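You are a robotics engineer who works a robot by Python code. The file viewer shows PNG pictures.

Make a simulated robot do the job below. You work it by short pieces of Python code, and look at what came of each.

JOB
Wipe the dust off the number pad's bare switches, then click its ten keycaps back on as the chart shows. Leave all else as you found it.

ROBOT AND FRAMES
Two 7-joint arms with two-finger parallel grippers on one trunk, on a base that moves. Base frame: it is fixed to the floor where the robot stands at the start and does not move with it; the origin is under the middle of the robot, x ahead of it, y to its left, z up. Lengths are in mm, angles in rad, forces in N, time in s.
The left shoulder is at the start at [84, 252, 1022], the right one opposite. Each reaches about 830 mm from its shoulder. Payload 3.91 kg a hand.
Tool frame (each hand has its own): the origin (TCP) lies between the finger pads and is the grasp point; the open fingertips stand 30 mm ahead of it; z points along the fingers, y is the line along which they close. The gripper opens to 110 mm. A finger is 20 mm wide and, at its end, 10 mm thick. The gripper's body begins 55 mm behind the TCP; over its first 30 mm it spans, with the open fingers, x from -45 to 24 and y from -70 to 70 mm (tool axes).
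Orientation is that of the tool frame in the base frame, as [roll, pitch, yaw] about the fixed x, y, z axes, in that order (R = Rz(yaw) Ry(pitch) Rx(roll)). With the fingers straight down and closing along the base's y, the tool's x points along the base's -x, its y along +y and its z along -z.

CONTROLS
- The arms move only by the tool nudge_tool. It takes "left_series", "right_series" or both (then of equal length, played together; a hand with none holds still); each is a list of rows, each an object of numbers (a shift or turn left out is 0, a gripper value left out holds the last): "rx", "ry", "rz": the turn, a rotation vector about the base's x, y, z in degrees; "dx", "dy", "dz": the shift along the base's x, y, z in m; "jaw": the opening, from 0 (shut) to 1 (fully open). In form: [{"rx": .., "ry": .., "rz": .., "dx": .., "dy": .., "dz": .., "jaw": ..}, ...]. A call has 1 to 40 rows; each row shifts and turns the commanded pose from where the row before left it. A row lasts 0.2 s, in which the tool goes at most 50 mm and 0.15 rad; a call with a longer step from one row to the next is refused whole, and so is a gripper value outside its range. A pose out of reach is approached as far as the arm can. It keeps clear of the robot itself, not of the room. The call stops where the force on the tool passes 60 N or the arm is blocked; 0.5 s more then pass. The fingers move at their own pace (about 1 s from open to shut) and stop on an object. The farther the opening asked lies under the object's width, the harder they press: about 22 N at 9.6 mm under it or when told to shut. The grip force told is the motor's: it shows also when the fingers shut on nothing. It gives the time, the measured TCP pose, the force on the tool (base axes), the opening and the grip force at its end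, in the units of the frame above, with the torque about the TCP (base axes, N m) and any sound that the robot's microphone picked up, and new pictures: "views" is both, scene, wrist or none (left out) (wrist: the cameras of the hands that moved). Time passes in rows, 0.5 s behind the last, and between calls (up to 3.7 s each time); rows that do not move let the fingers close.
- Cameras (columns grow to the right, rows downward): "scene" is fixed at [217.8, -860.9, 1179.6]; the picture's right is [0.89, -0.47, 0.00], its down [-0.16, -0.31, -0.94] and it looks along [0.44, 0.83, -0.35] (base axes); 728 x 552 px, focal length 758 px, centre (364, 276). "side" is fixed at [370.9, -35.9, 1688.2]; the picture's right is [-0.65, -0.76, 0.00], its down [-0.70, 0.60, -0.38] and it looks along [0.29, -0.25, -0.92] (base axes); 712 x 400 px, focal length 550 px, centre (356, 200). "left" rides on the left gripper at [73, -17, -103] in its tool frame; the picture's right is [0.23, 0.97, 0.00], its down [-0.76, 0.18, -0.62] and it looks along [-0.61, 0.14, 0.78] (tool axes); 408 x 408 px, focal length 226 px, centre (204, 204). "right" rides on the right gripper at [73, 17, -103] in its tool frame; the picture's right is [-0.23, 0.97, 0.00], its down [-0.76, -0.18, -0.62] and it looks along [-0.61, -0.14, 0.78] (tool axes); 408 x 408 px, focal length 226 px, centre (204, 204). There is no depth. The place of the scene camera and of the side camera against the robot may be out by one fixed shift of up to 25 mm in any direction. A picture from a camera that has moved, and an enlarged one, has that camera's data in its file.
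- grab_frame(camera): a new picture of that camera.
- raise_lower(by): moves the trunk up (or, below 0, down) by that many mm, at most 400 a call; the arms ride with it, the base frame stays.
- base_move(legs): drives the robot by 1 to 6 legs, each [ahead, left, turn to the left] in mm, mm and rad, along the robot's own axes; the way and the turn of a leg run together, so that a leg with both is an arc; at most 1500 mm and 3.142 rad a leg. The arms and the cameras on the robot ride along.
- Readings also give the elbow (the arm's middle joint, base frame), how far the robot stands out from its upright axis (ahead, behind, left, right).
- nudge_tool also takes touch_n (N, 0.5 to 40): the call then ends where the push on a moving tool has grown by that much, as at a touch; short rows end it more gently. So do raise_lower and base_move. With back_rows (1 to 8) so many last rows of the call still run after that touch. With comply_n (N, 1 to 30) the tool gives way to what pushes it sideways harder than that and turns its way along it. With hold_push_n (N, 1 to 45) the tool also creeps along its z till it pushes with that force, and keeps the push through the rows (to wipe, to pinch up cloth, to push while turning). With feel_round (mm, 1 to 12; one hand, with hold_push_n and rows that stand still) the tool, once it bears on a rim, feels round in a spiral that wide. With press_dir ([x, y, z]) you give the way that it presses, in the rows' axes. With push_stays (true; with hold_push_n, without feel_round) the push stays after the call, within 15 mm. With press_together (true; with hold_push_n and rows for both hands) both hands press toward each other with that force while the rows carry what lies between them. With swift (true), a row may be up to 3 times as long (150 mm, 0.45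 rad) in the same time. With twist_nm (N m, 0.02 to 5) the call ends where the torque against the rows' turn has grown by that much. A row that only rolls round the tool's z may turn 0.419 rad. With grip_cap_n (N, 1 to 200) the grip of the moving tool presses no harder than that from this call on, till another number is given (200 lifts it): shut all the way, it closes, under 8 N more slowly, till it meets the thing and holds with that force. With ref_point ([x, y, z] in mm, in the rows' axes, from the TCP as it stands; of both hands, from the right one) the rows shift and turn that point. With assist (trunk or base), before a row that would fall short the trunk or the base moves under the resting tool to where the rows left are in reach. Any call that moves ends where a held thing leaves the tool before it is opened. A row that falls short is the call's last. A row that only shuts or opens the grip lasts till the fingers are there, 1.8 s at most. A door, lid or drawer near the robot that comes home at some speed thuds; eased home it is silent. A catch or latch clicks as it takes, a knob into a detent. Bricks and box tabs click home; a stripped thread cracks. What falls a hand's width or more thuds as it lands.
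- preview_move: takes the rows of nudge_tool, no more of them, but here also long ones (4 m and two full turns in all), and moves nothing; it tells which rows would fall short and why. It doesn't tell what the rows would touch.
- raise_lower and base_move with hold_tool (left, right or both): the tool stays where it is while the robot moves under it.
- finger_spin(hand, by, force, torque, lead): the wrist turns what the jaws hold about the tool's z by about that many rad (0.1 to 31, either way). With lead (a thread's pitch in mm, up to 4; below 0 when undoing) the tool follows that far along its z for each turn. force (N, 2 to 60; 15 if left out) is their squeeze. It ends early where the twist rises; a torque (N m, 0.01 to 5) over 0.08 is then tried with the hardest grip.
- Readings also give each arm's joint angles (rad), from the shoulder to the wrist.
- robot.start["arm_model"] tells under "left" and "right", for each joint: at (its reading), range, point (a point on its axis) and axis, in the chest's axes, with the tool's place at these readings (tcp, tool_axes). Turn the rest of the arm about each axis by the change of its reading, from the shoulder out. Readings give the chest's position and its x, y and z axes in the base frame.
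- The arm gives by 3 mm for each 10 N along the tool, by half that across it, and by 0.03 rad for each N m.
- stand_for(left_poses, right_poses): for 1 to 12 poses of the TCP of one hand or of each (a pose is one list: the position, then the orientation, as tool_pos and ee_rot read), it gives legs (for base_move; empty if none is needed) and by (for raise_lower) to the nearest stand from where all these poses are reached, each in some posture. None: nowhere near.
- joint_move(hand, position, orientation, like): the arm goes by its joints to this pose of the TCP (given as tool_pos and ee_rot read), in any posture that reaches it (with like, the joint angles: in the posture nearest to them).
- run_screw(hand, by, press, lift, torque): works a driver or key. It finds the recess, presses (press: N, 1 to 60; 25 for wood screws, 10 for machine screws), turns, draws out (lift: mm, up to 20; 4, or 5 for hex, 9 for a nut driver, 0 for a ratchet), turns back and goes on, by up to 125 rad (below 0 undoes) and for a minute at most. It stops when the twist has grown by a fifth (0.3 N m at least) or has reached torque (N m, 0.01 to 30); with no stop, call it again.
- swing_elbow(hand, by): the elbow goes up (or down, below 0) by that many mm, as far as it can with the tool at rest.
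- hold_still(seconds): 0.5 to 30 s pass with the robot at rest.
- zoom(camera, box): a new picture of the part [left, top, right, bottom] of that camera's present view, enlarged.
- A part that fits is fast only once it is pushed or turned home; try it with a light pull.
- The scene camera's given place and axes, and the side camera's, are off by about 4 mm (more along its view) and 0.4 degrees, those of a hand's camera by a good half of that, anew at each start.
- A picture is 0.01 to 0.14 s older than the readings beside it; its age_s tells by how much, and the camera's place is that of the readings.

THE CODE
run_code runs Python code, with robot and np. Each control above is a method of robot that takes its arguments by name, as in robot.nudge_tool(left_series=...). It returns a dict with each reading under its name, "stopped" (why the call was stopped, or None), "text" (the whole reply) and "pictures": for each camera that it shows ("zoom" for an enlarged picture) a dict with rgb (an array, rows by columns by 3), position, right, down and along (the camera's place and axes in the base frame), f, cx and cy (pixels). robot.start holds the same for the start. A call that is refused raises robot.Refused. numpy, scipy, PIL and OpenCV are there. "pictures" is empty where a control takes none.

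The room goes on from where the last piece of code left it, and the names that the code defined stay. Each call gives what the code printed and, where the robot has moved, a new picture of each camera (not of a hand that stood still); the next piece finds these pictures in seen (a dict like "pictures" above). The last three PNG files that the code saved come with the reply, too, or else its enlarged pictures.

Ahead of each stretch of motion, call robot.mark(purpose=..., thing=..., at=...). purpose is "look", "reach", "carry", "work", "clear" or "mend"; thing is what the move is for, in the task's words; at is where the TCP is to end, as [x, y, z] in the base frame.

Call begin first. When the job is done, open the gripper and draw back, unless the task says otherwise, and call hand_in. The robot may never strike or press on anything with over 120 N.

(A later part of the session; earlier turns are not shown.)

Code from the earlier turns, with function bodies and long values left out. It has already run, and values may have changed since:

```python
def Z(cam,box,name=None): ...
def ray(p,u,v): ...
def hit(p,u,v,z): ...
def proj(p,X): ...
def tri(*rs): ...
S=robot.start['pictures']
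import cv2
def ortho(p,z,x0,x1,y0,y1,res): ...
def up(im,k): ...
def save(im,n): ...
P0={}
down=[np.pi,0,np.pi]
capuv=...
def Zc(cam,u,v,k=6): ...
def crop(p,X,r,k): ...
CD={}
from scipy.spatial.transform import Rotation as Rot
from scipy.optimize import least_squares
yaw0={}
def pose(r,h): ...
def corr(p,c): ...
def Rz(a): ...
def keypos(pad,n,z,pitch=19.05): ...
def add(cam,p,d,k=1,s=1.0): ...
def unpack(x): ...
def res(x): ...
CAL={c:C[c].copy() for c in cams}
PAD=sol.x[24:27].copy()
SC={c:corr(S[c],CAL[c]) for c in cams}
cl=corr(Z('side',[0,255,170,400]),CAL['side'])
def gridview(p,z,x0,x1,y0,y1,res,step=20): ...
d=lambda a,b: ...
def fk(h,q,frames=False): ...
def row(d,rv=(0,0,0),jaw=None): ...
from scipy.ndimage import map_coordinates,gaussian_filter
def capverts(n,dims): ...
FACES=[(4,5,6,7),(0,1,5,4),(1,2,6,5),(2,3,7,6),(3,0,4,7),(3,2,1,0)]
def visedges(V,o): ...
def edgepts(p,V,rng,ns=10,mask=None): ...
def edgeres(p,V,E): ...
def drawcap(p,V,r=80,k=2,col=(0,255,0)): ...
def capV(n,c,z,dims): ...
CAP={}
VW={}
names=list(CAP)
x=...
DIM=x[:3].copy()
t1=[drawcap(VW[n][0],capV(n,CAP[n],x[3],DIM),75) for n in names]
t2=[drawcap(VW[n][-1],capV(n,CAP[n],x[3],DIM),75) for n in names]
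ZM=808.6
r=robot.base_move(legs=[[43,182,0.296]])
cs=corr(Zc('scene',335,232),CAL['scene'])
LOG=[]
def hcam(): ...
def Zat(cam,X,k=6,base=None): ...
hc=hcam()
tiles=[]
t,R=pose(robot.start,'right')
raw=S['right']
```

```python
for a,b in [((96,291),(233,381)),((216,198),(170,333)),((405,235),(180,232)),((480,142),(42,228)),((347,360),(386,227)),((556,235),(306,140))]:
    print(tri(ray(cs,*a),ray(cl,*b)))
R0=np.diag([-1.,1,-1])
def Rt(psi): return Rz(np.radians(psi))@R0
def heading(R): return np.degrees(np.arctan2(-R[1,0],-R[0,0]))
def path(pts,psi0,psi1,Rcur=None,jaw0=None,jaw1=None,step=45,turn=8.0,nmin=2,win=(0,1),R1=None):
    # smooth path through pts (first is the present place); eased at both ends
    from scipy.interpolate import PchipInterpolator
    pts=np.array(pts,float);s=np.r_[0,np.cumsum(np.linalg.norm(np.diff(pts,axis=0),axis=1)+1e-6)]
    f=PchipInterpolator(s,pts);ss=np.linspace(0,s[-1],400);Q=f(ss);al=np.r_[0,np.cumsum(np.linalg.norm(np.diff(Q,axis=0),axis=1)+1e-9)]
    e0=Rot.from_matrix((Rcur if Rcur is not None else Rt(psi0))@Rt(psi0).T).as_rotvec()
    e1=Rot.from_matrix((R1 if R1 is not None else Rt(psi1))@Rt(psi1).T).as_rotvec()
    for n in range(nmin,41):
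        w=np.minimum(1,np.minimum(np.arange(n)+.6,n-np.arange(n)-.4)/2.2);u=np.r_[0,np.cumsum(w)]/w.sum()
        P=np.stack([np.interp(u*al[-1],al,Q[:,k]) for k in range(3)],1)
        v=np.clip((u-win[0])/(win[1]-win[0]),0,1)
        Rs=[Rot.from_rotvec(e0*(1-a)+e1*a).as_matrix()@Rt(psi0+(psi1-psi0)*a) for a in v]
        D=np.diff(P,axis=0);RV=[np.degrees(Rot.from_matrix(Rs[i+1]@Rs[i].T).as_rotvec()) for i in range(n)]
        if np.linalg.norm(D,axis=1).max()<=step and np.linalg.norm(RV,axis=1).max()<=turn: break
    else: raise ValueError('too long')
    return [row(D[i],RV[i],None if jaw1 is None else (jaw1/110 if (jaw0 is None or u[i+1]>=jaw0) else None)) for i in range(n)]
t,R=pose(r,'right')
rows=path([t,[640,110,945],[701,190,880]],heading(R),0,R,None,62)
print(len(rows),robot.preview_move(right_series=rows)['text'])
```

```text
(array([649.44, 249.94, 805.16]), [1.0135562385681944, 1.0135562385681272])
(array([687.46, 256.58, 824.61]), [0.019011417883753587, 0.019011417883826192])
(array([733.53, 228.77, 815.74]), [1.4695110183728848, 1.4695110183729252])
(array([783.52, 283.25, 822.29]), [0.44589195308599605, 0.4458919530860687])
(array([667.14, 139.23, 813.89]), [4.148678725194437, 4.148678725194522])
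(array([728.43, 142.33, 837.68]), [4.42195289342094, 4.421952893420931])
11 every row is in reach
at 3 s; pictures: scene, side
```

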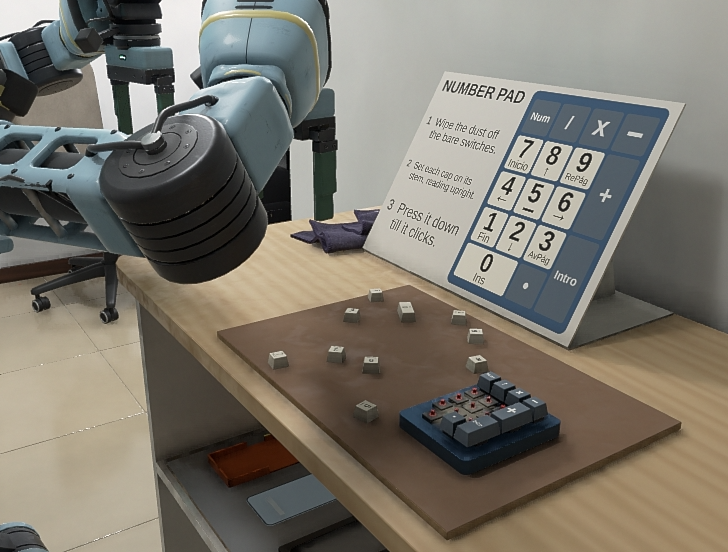

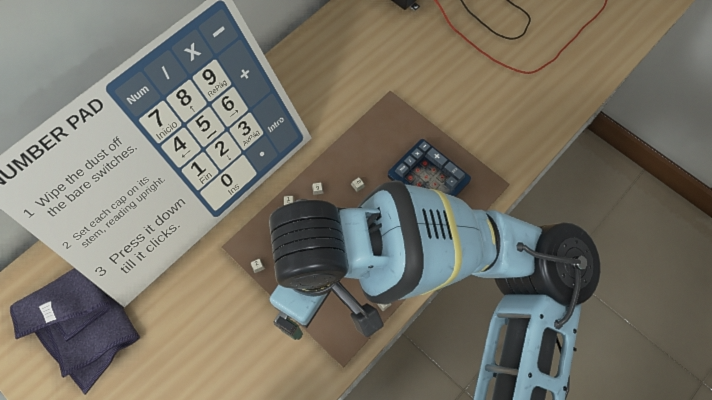

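```python
def show(r):
    t,R=pose(r,'right')
    print('t=%.1f'%r['clock'],'stop:',r['stopped'],'pos',t,'psi %.2f'%heading(R),'tilt',np.degrees(R[:2,2]),'F',r['right_ft_force'],r.get('right_mean force'),'w',r['right_gripper_width'],'gf',r['right_gripper_force'],'q',r['right_joint angles'])
    for l in r['text'].split('\n'):
        if not l.startswith(('clock','left_','right_tool','right_ee','right_ft','right_wrist','right_gripper','right_joint','right_elbow','right_mean','trunk','robot x','stands','chest','at ')): print('   |',l)
def go(rows,**k):
    global r
    r=robot.nudge_tool(right_series=rows,**k);show(r);return r
robot.mark(purpose='reach',thing='cloth',at=[701,190,838])
go(rows)
save(Zc('scene',335,222)['rgb'],'z1.png');save(up(Z('right',[90,60,320,290])['rgb'],2),'z2.png')
```

```text
t=6.0 stop: None pos [700.5 191.  879.5] psi -0.15 tilt [ 0.06 -0.32] F [-0.2, -0.8, -0.3] None w 62.0 gf 0.0 q [2.194, 0.422, -1.445, 1.094, 1.522, -1.702, 0.972]
   | right joints allow a turn about the tool's z of: [1.92, -3.84]
at 6 s; pictures: scene, right, side, z1.png, z2.png
```

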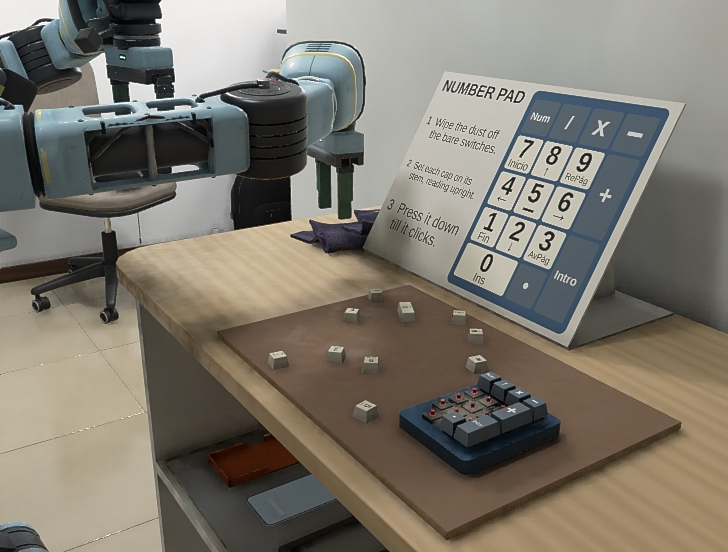

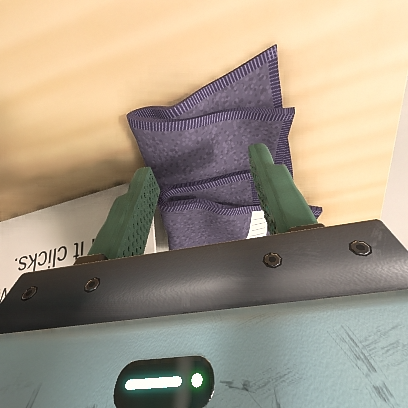

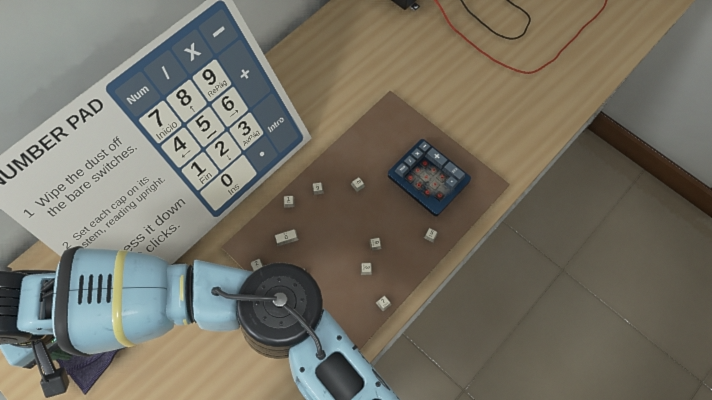

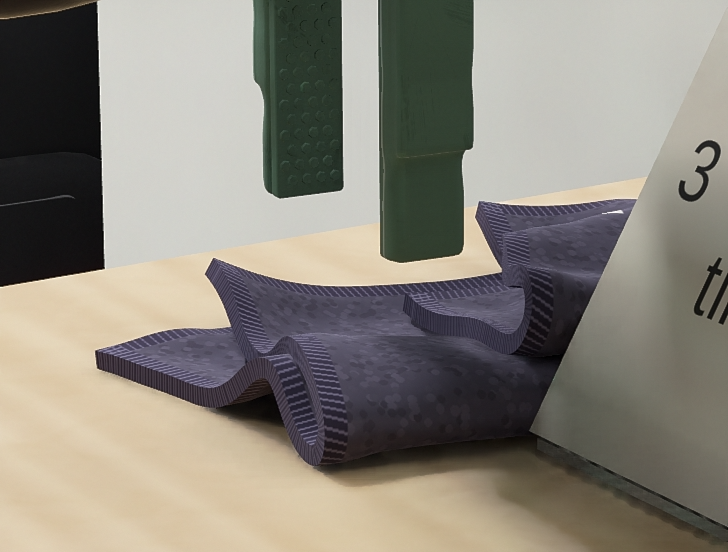

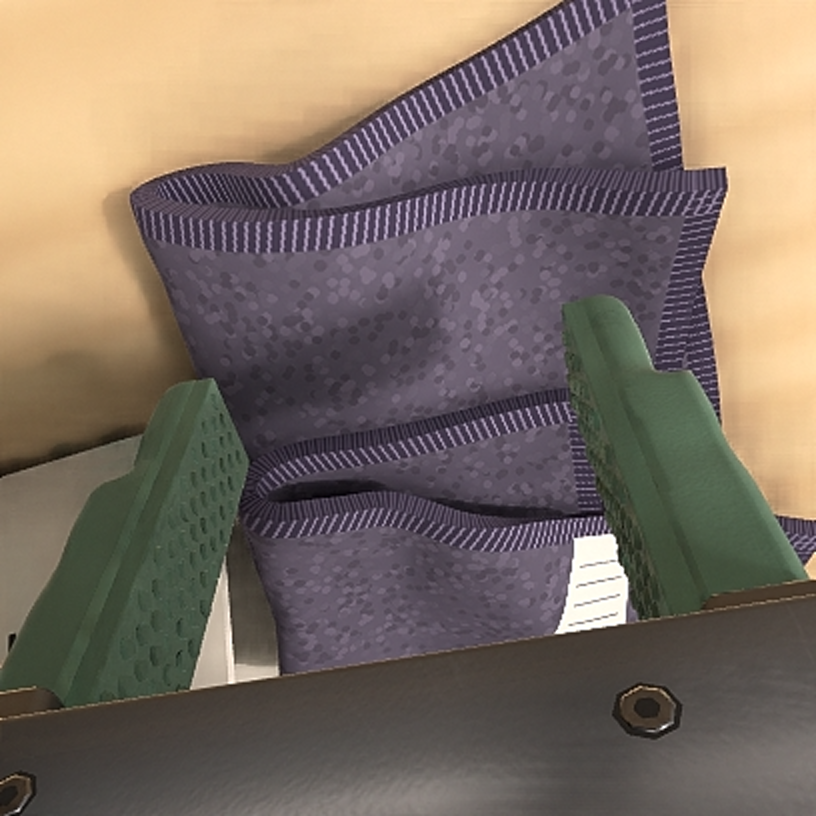

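```python
CLOTH0={'scene':Zc('scene',335,222),'hand':Z('right',[90,60,320,290]),'r':r}
robot.mark(purpose='reach',thing='cloth',at=[701,191,836])
go([row([0,0,-4.6])]*10,touch_n=4)
save(Zc('scene',335,222)['rgb'],'z1.png');save(up(Z('right',[90,60,320,290])['rgb'],2),'z2.png')
```

```text
t=8.8 stop: stopped in row 10 (right hand): the force on the tool changed by as much as was asked; the commanded pose now lies on the row's line, as far along as the tool got pos [701.6 190.9 837.4] psi -0.09 tilt [ 0.17 -0.21] F [0.4, 0.3, 2.3] None w 62.0 gf 0.0 q [2.129, 0.429, -1.473, 1.108, 1.496, -1.625, 0.974]
   | right joints allow a turn about the tool's z of: [1.92, -3.84]
   | stopped in row 10 (right hand): the force on the tool changed by as much as was asked; the commanded pose now lies on the row's line, as far along as the tool got
at 9 s; pictures: scene, right, side, z1.png, z2.png
```

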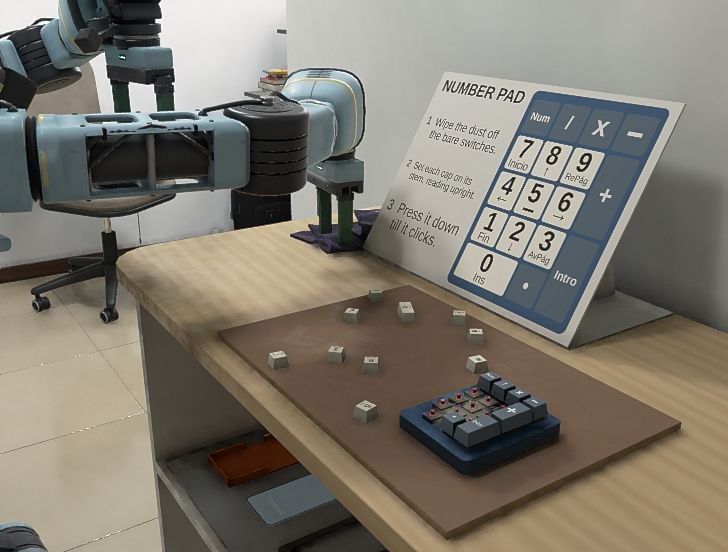

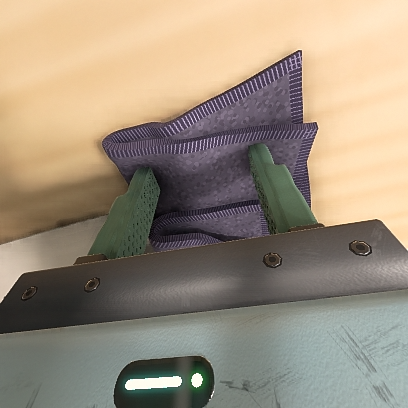

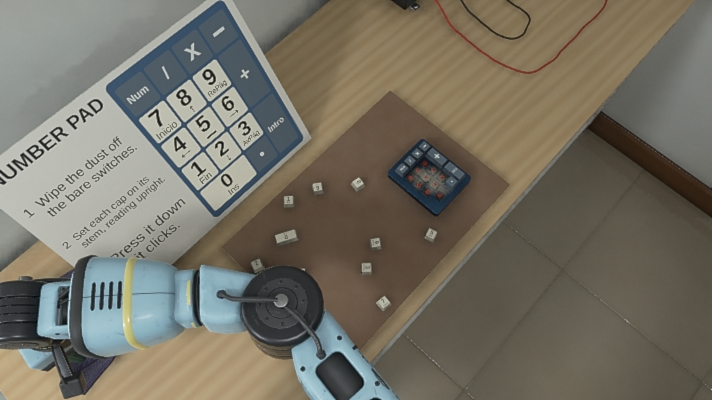

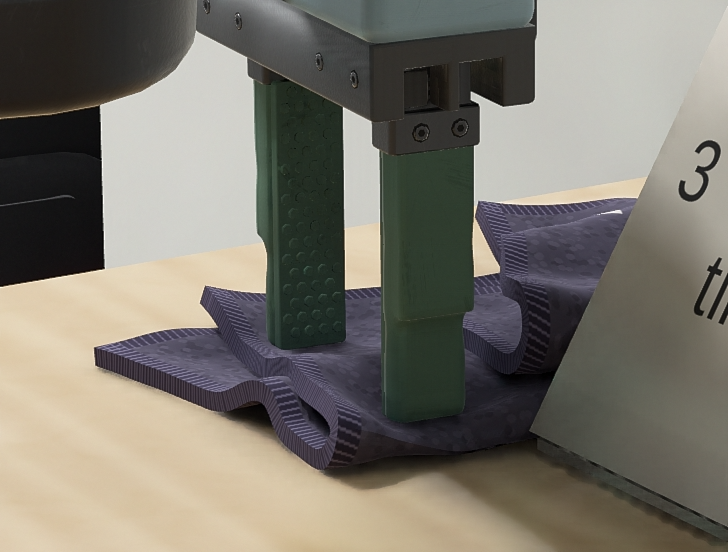

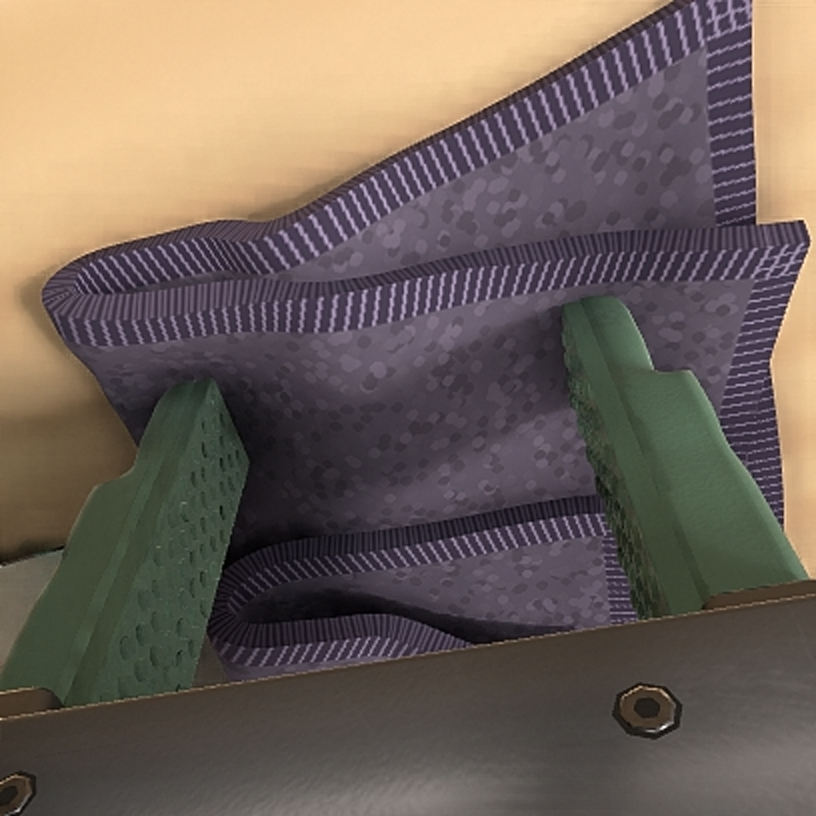

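```python
robot.mark(purpose='reach',thing='cloth',at=[701,191,836])
go([row([0,0,0]),row([0,0,0]),row([0,0,0],jaw=0)],hold_push_n=5)
save(Zc('scene',335,222)['rgb'],'z1.png');save(up(Z('right',[90,60,320,290])['rgb'],2),'z2.png')
```

```text
t=11.2 stop: None pos [701.7 191.2 836.7] psi 0.15 tilt [ 0.23 -0.09] F [0.3, 0.3, 6.3] [0.0, -0.04, 4.58] w 9.3 gf 22.0 q [2.126, 0.429, -1.47, 1.107, 1.491, -1.623, 0.969]
   | right joints allow a turn about the tool's z of: [2.094, -3.84]
at 11 s; pictures: scene, right, side, z1.png, z2.png
```

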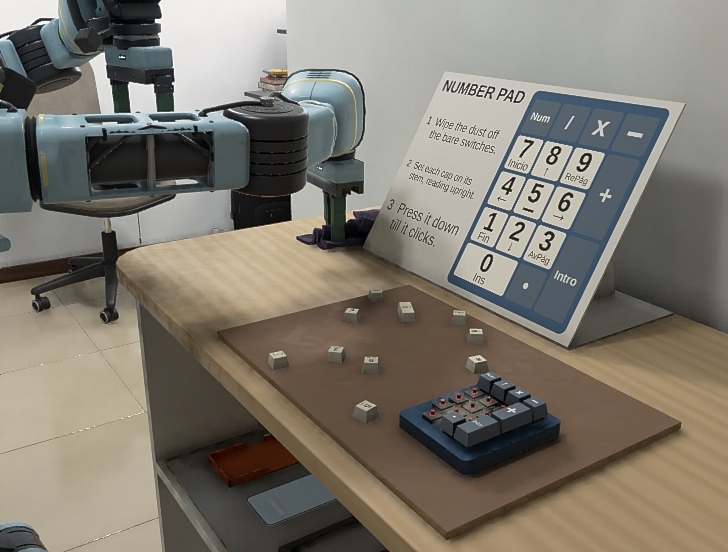

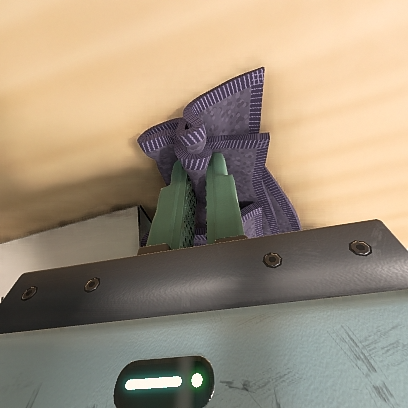

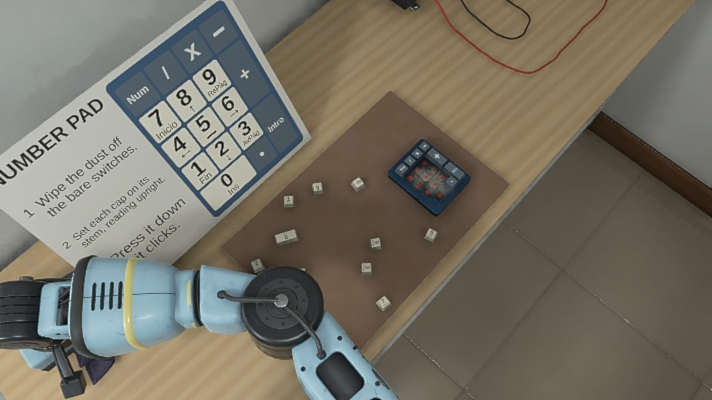

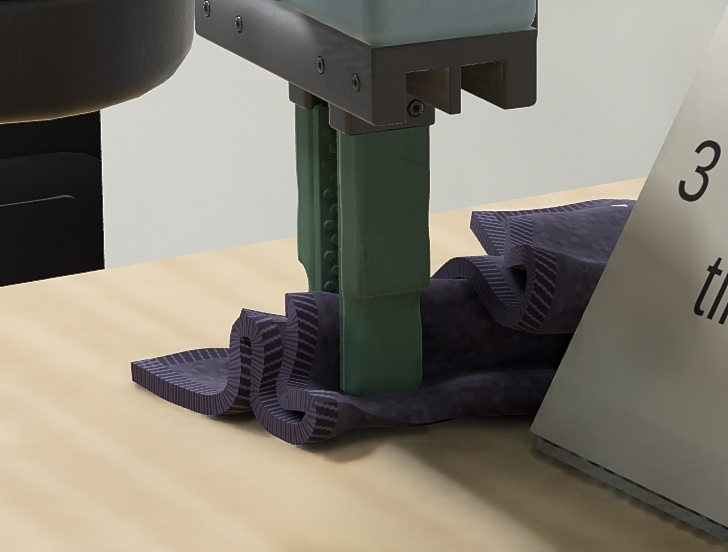

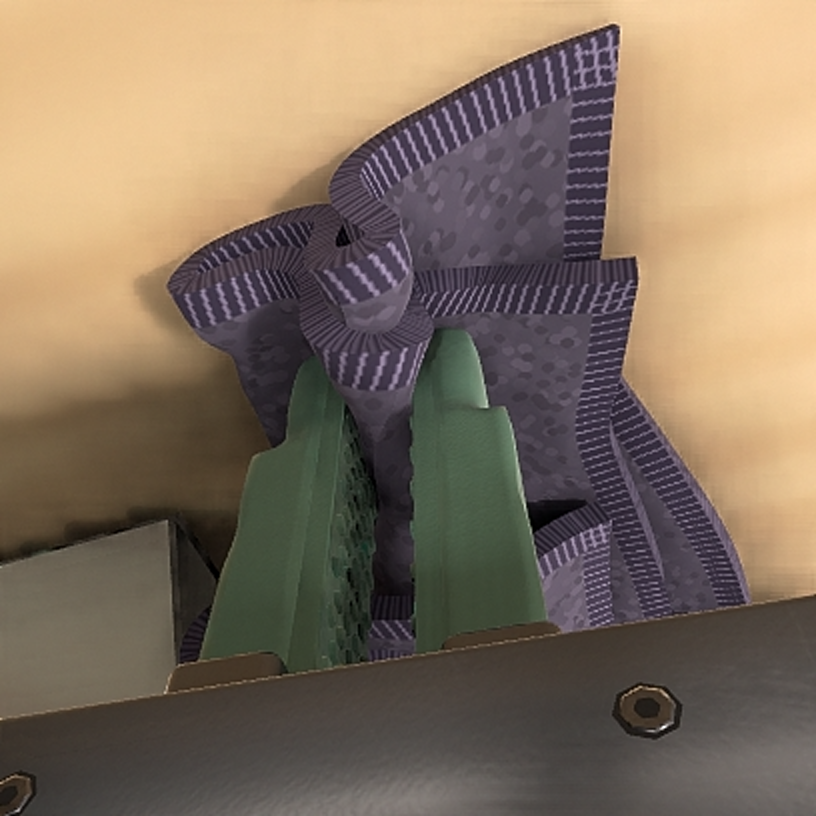

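```python
t,R=pose(r,'right')
rows=path([t,[675,193,880],[625,170,980],[590,90,1050]],heading(R),-10,R,step=32)
pv=robot.preview_move(right_series=rows)['text'];print(len(rows),pv)
if pv.startswith('every'):
    robot.mark(purpose='carry',thing='cloth',at=[590,90,1050])
    go(rows)
    save(Z('scene',[180,60,420,280])['rgb'],'z1.png')
```

```text
11 every row is in reach
t=14.1 stop: None pos [ 589.8   89.8 1046.3] psi -10.23 tilt [-0.02 -0.09] F [0.0, 0.8, 0.6] None w 8.8 gf 21.6 q [2.583, 0.782, -1.506, 1.609, 1.888, -1.908, 1.367]
   | right joints allow a turn about the tool's z of: [1.745, -4.363]
at 14 s; pictures: scene, right, side, z1.png
```

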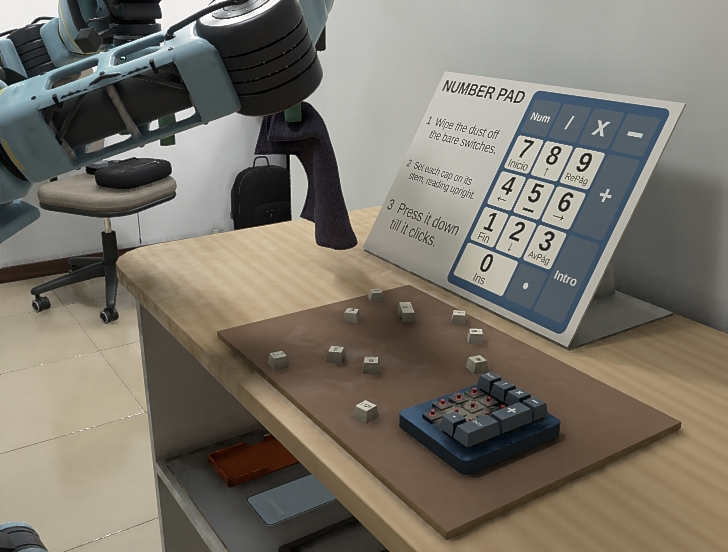

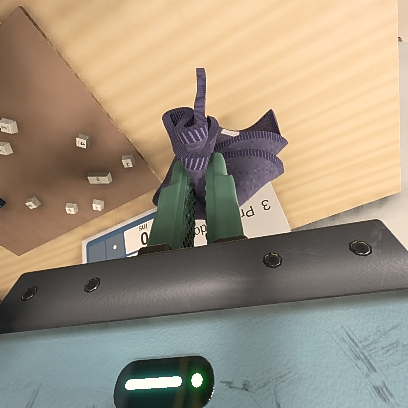

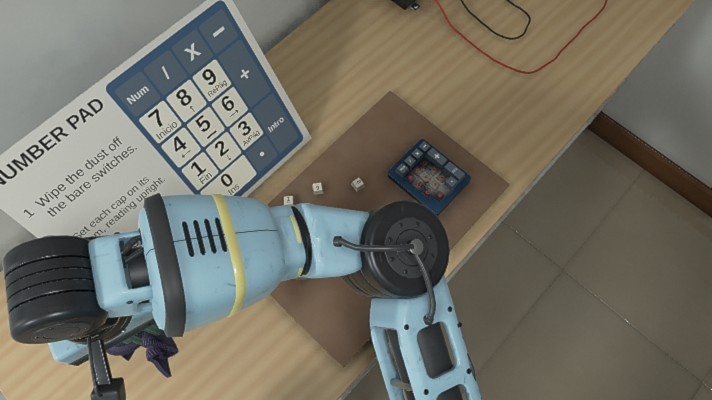

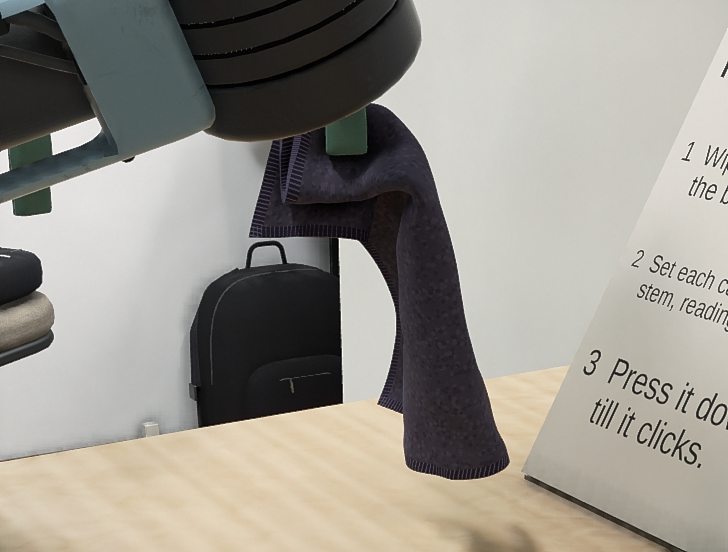

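```python
t,R=pose(r,'right')
rows=path([t,[585,-100,1062],[570,-320,1062],[562,-430,1045],[562,-480,1005]],heading(R),-84,R,step=40)
pv=robot.preview_move(right_series=rows)['text'];print(len(rows),pv)
if pv.startswith('every'):
    robot.mark(purpose='carry',thing='cloth',at=[562,-480,1005])
    go(rows)
    save(Z('scene',[380,240,728,520])['rgb'],'z1.png')
```

```text
17 right hand would fall short: row 7, 8, 9, 10, 11, 12, 13, 14 (row 7: joint 1, 6 at its end (1 is at the shoulder); short by 6.0 mm and 0.017 rad; another posture of the arm reaches the last pose; with assist the robot looks for a place from which the rows are in reach)
at 19 s; pictures: scene, side
```

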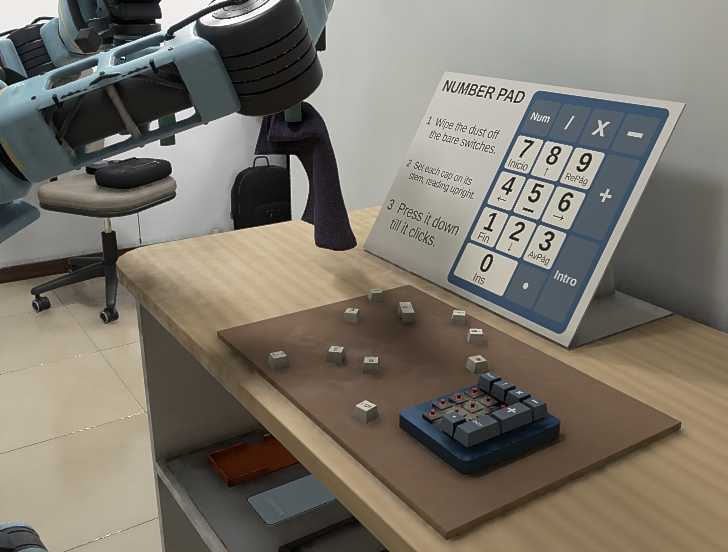

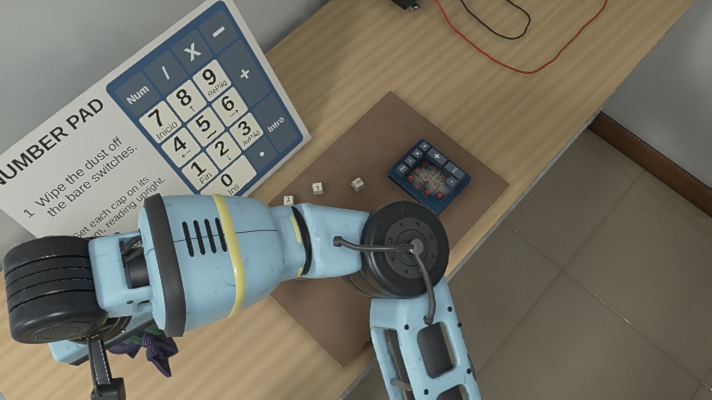

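```python
p=corr(Z('scene',[180,60,420,280]),CAL['scene']);save(p['rgb'],'z1.png')
o,d=ray(p,455,480)
for y in(40,70,100): print(o+d*(y-o[1])/d[1])
def lean(az,deg): return Rot.from_rotvec(np.radians(deg)*np.array([np.sin(np.radians(az)),-np.cos(np.radians(az)),0])).as_matrix()
print(lean(-20,15)@Rt(-84)[:,2])
for dg in(12,18,24):
    rows=path([t,[600,-100,1055],[585,-320,1055],[568,-430,1045],[562,-490,1005]],heading(R),-84,R,step=40,R1=lean(-25,dg)@Rt(-84),win=(0,.8))
    print(dg,len(rows),robot.preview_move(right_series=rows)['text'])
```

```text
[630.78  40.   842.06]
[645.19  70.   830.83]
[659.59 100.   819.59]
[ 0.24 -0.09 -0.97]
12 17 right hand would fall short: row 9, 10, 11, 12, 13, 14 (row 9: joint 1, 6 at its end (1 is at the shoulder); short by 11.0 mm and 0.035 rad; another posture of the arm reaches the last pose; with assist the robot looks for a place from which the rows are in reach)
18 17 every row is in reach
24 17 every row is in reach
at 19 s; pictures: scene, side, z1.png
```

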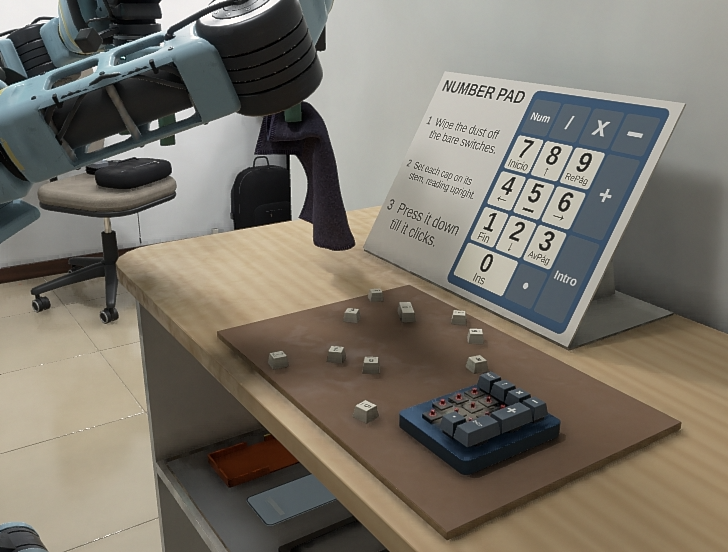

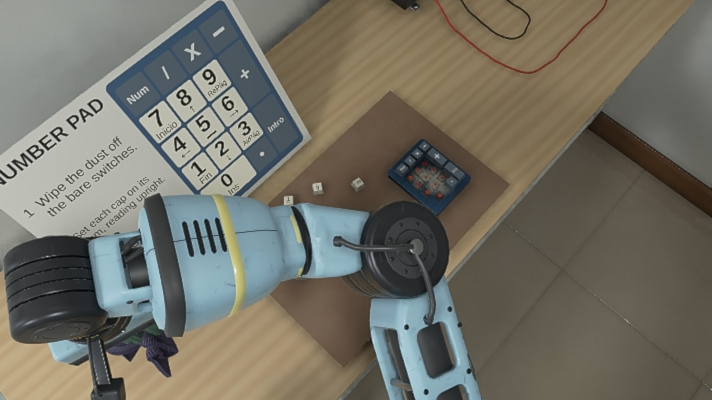

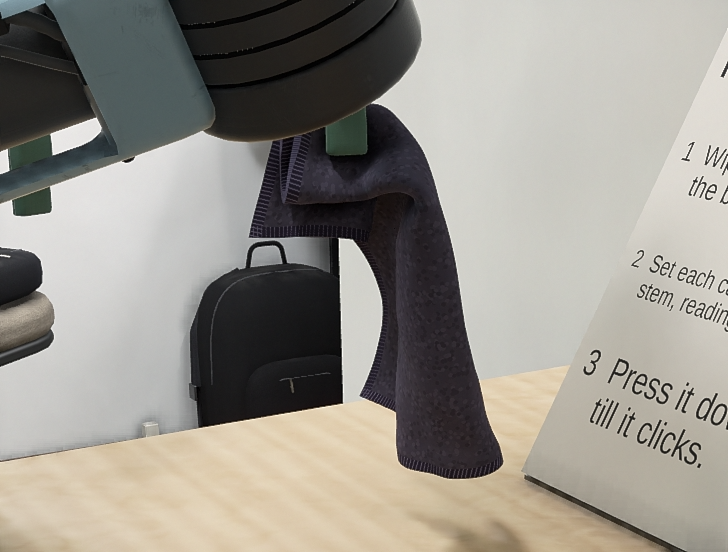

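```python
for dg in(22,26,30):
    rows=path([t,[598,-50,1072],[590,-320,1080],[572,-420,1070],[560,-520,1020]],heading(R),-84,R,step=40,R1=lean(-30,dg)@Rt(-84),win=(0,.75))
    pv=robot.preview_move(right_series=rows)['text'];print(dg,len(rows),pv)
    if pv.startswith('every'):
        robot.mark(purpose='carry',thing='cloth',at=[560,-520,1020])
        go(rows)
        save(Z('scene',[380,200,728,520])['rgb'],'z1.png');break
```

```text
22 18 right hand would fall short: row 9, 10 (row 9: joint 1, 6 at its end (1 is at the shoulder); short by 40.0 mm and 0.105 rad; another posture of the arm reaches the last pose; with assist the robot looks for a place from which the rows are in reach)
26 18 right hand would fall short: row 9 (row 9: joint 1, 6 at its end (1 is at the shoulder); short by 10.0 mm and 0.035 rad; another posture of the arm reaches the last pose; with assist the robot looks for a place from which the rows are in reach)
30 18 every row is in reach
t=23.5 stop: None pos [ 559.4 -520.  1023. ] psi -87.64 tilt [ 24.89 -14.42] F [0.5, -0.2, 0.3] None w 8.7 gf 22.2 q [2.819, 1.723, -1.477, 1.201, 1.073, -1.682, 1.066]
   | right joints allow a turn about the tool's z of: [1.92, -4.014]
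at 24 s; pictures: scene, right, side, z1.png
```

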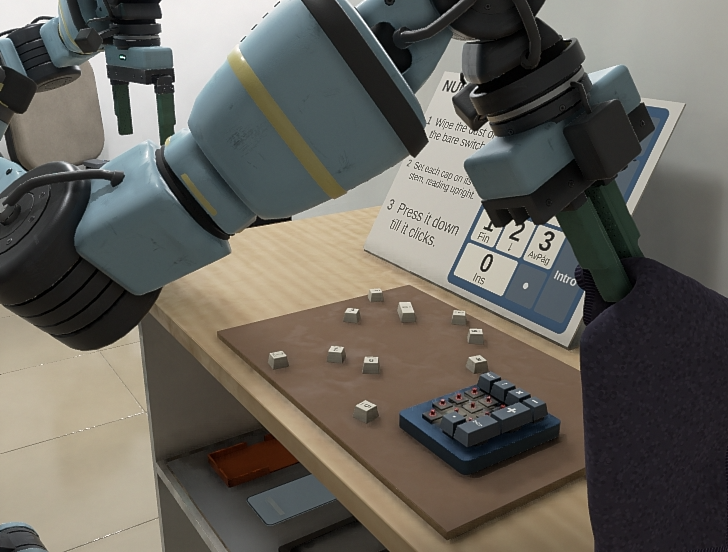

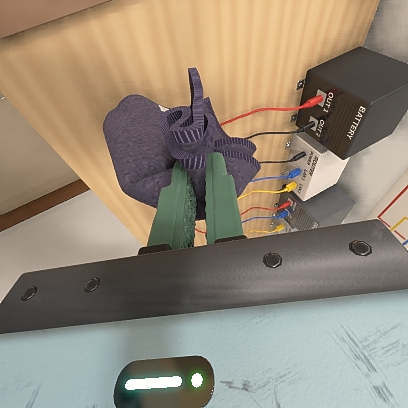

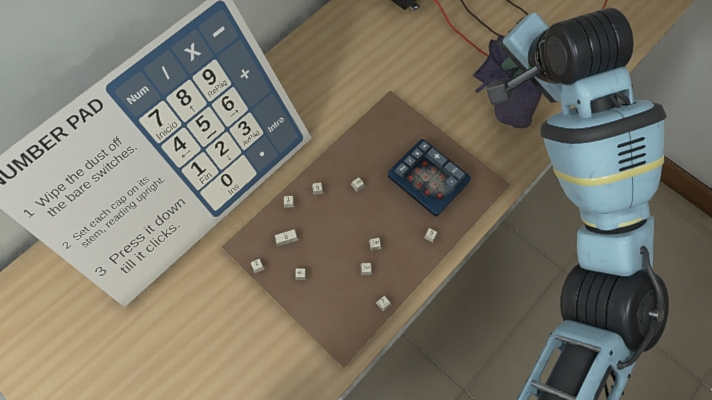

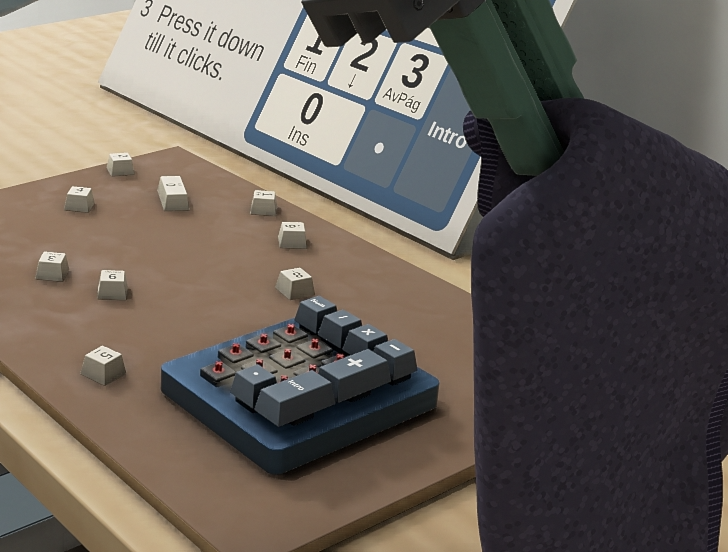

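```python
t,R=pose(r,'right')
rows=path([t,[562,-502,987],[565,-440,945],[566,-374,897]],heading(R),-84,R,step=30,turn=6)
pv=robot.preview_move(right_series=rows)['text'];print(len(rows),pv)
if pv.startswith('every'):
    robot.mark(purpose='carry',thing='cloth',at=[566,-374,897])
    go(rows)
    save(Z('scene',[340,280,680,538])['rgb'],'z1.png');save(up(Z('right',[90,30,320,260])['rgb'],2),'z2.png')
```

```text
9 every row is in reach
t=28.7 stop: None pos [ 566.3 -374.7  895.6] psi -84.14 tilt [ 0.15 -0.04] F [1.0, 0.8, -0.2] None w 8.7 gf 22.0 q [2.464, 1.67, -1.653, 1.401, 1.506, -1.773, 1.492]
   | right joints allow a turn about the tool's z of: [1.396, -4.363]
at 29 s; pictures: scene, right, side, z1.png, z2.png
```

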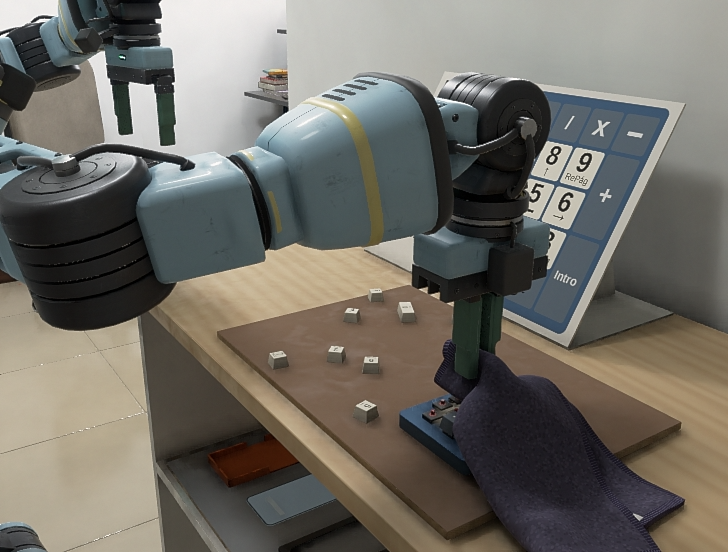

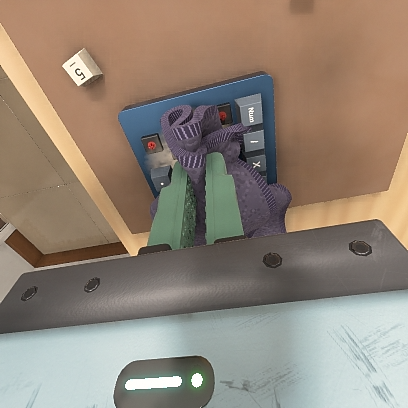

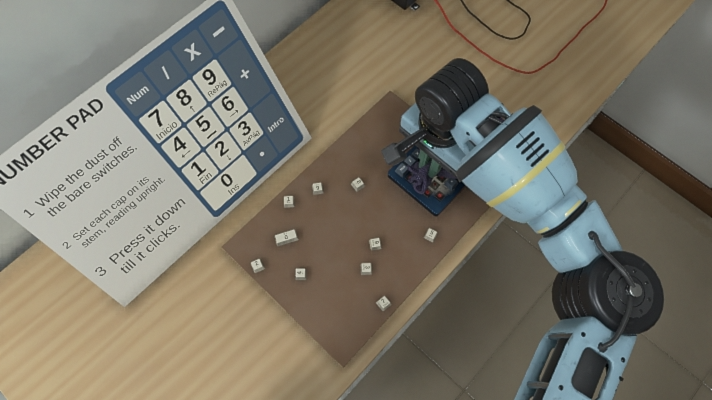

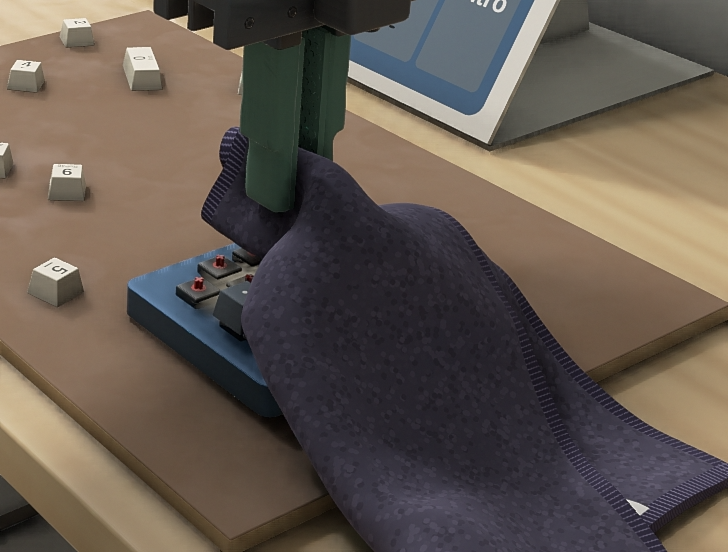

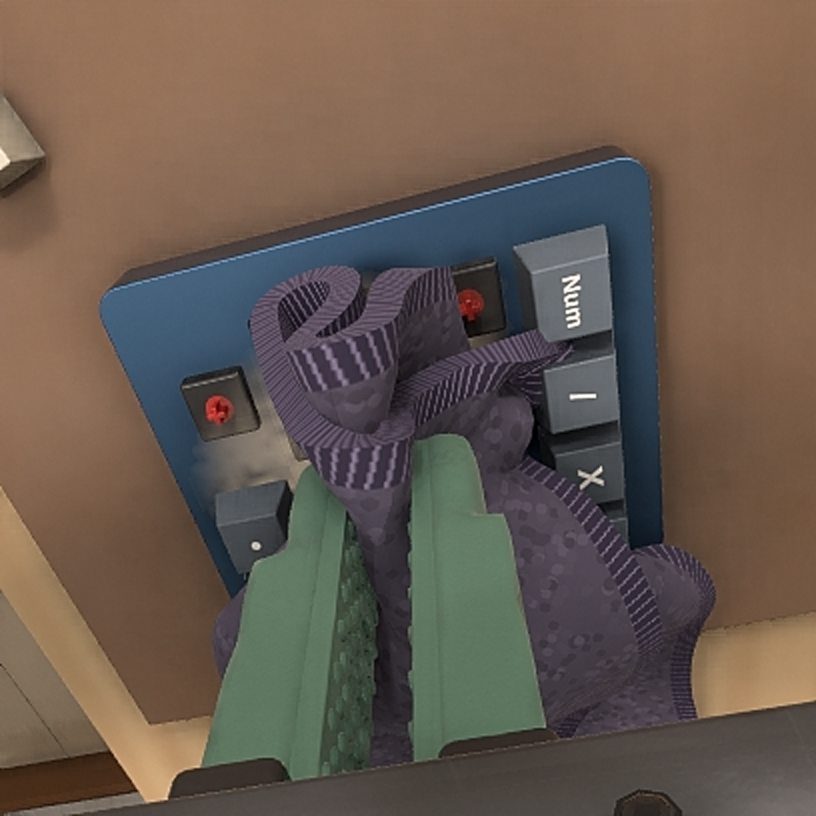

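```python
def padpt(u,v,z): return np.array([PAD[0],PAD[1],z])+Rz(PAD[2])@np.array([u,v,0])
def padloc(X): return Rz(PAD[2]).T@(np.array(X)-[PAD[0],PAD[1],0])
t,R=pose(r,'right');T=padpt(-2,3,867)
robot.mark(purpose='work',thing="dust on the number pad's bare switches",at=T.tolist())
go([row((T-t)/8)]*8,touch_n=3.5)
save(Z('scene',[340,280,680,538])['rgb'],'z1.png');save(up(Z('right',[90,30,320,260])['rgb'],2),'z2.png')
```

```text
t=30.9 stop: stopped in row 8 (right hand): the force on the tool changed by as much as was asked; the commanded pose now lies on the row's line, as far along as the tool got pos [ 564.7 -371.4  873.5] psi -84.14 tilt [0.19 0.19] F [0.0, -0.7, 2.3] None w 8.7 gf 22.0 q [2.423, 1.688, -1.679, 1.426, 1.525, -1.705, 1.503]
   | right joints allow a turn about the tool's z of: [1.396, -4.363]
   | stopped in row 8 (right hand): the force on the tool changed by as much as was asked; the commanded pose now lies on the row's line, as far along as the tool got
at 31 s; pictures: scene, right, side, z1.png, z2.png
```

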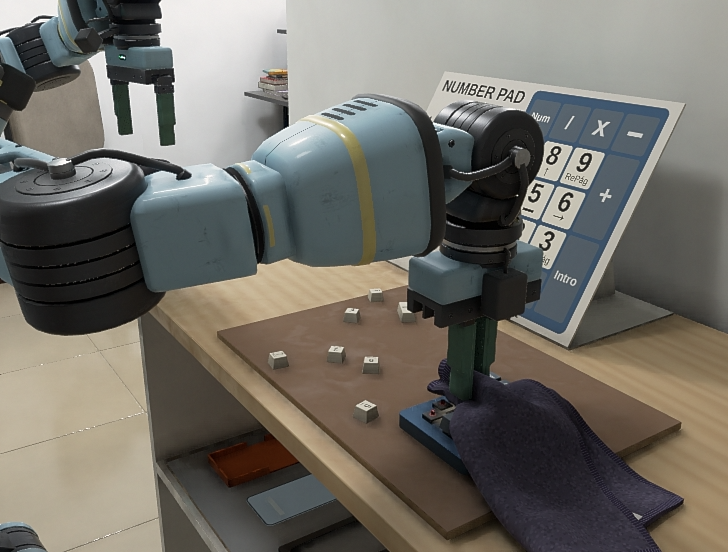

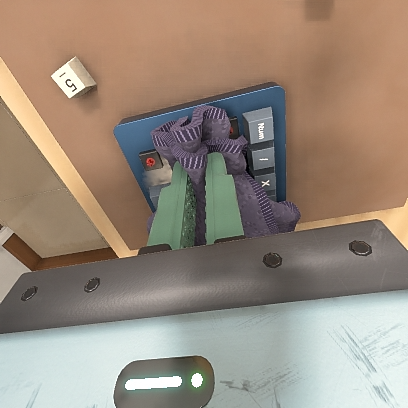

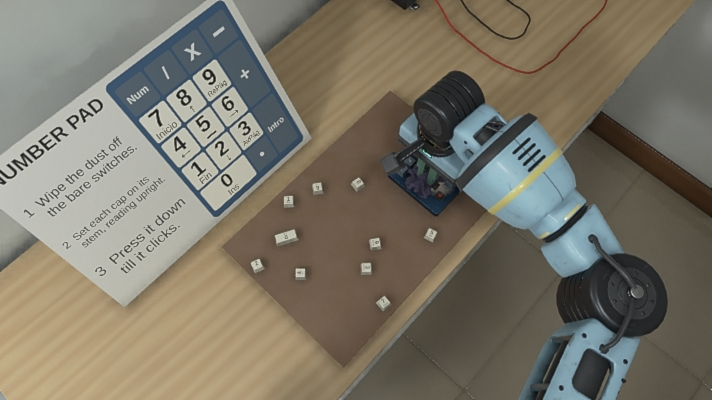

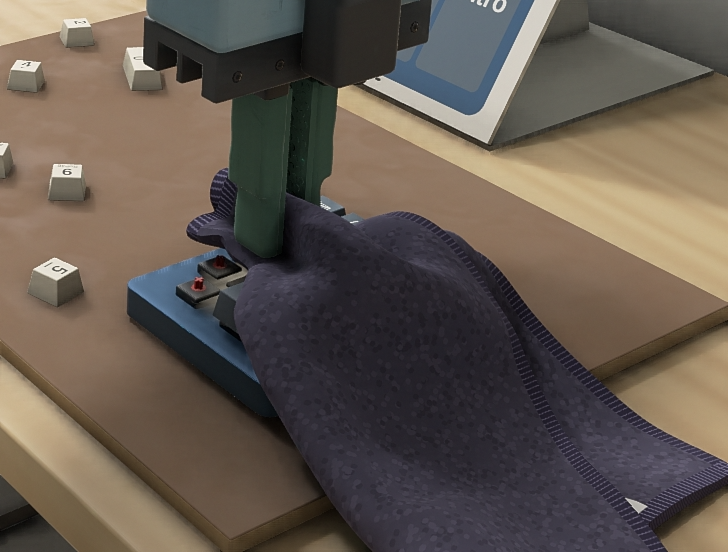

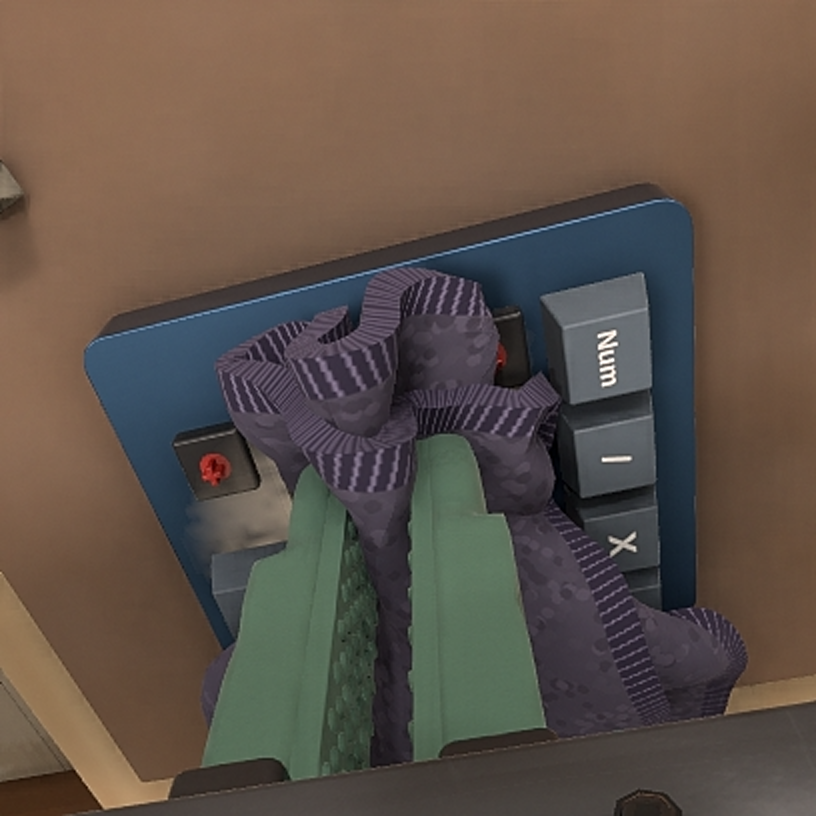

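```python
def wiperows(wps,step=7):
    t,R=pose(r,'right');cur=padloc(t)[:2];rows=[]
    for w in wps:
        d=np.array(w,float)-cur;n=int(np.ceil(np.linalg.norm(d)/step))
        rows+=[row(Rz(PAD[2])@np.r_[d/n,0])]*n;cur=np.array(w,float)
    return rows
rows=wiperows([(-8,7),(-36,7),(8,7),(8,-10),(-8,-10),(-8,2),(8,18)]);print(len(rows))
robot.mark(purpose='work',thing="dust on the number pad's bare switches",at=padpt(8,18,872).tolist())
go(rows,hold_push_n=4)
save(Z('scene',[340,280,680,538])['rgb'],'z1.png');save(up(Z('right',[90,30,320,260])['rgb'],2),'z2.png');save(Z('side',[370,145,488,211])['rgb'],'z3.png')
```

```text
25
t=36.4 stop: None pos [ 570.5 -357.   869.6] psi -84.32 tilt [-0.21  0.04] F [-3.2, -2.0, 4.4] None w 8.7 gf 22.1 q [2.344, 1.665, -1.628, 1.447, 1.541, -1.688, 1.55]
   | right joints allow a turn about the tool's z of: [1.396, -4.538]
at 36 s; pictures: scene, right, side, z1.png, z2.png, z3.png
```

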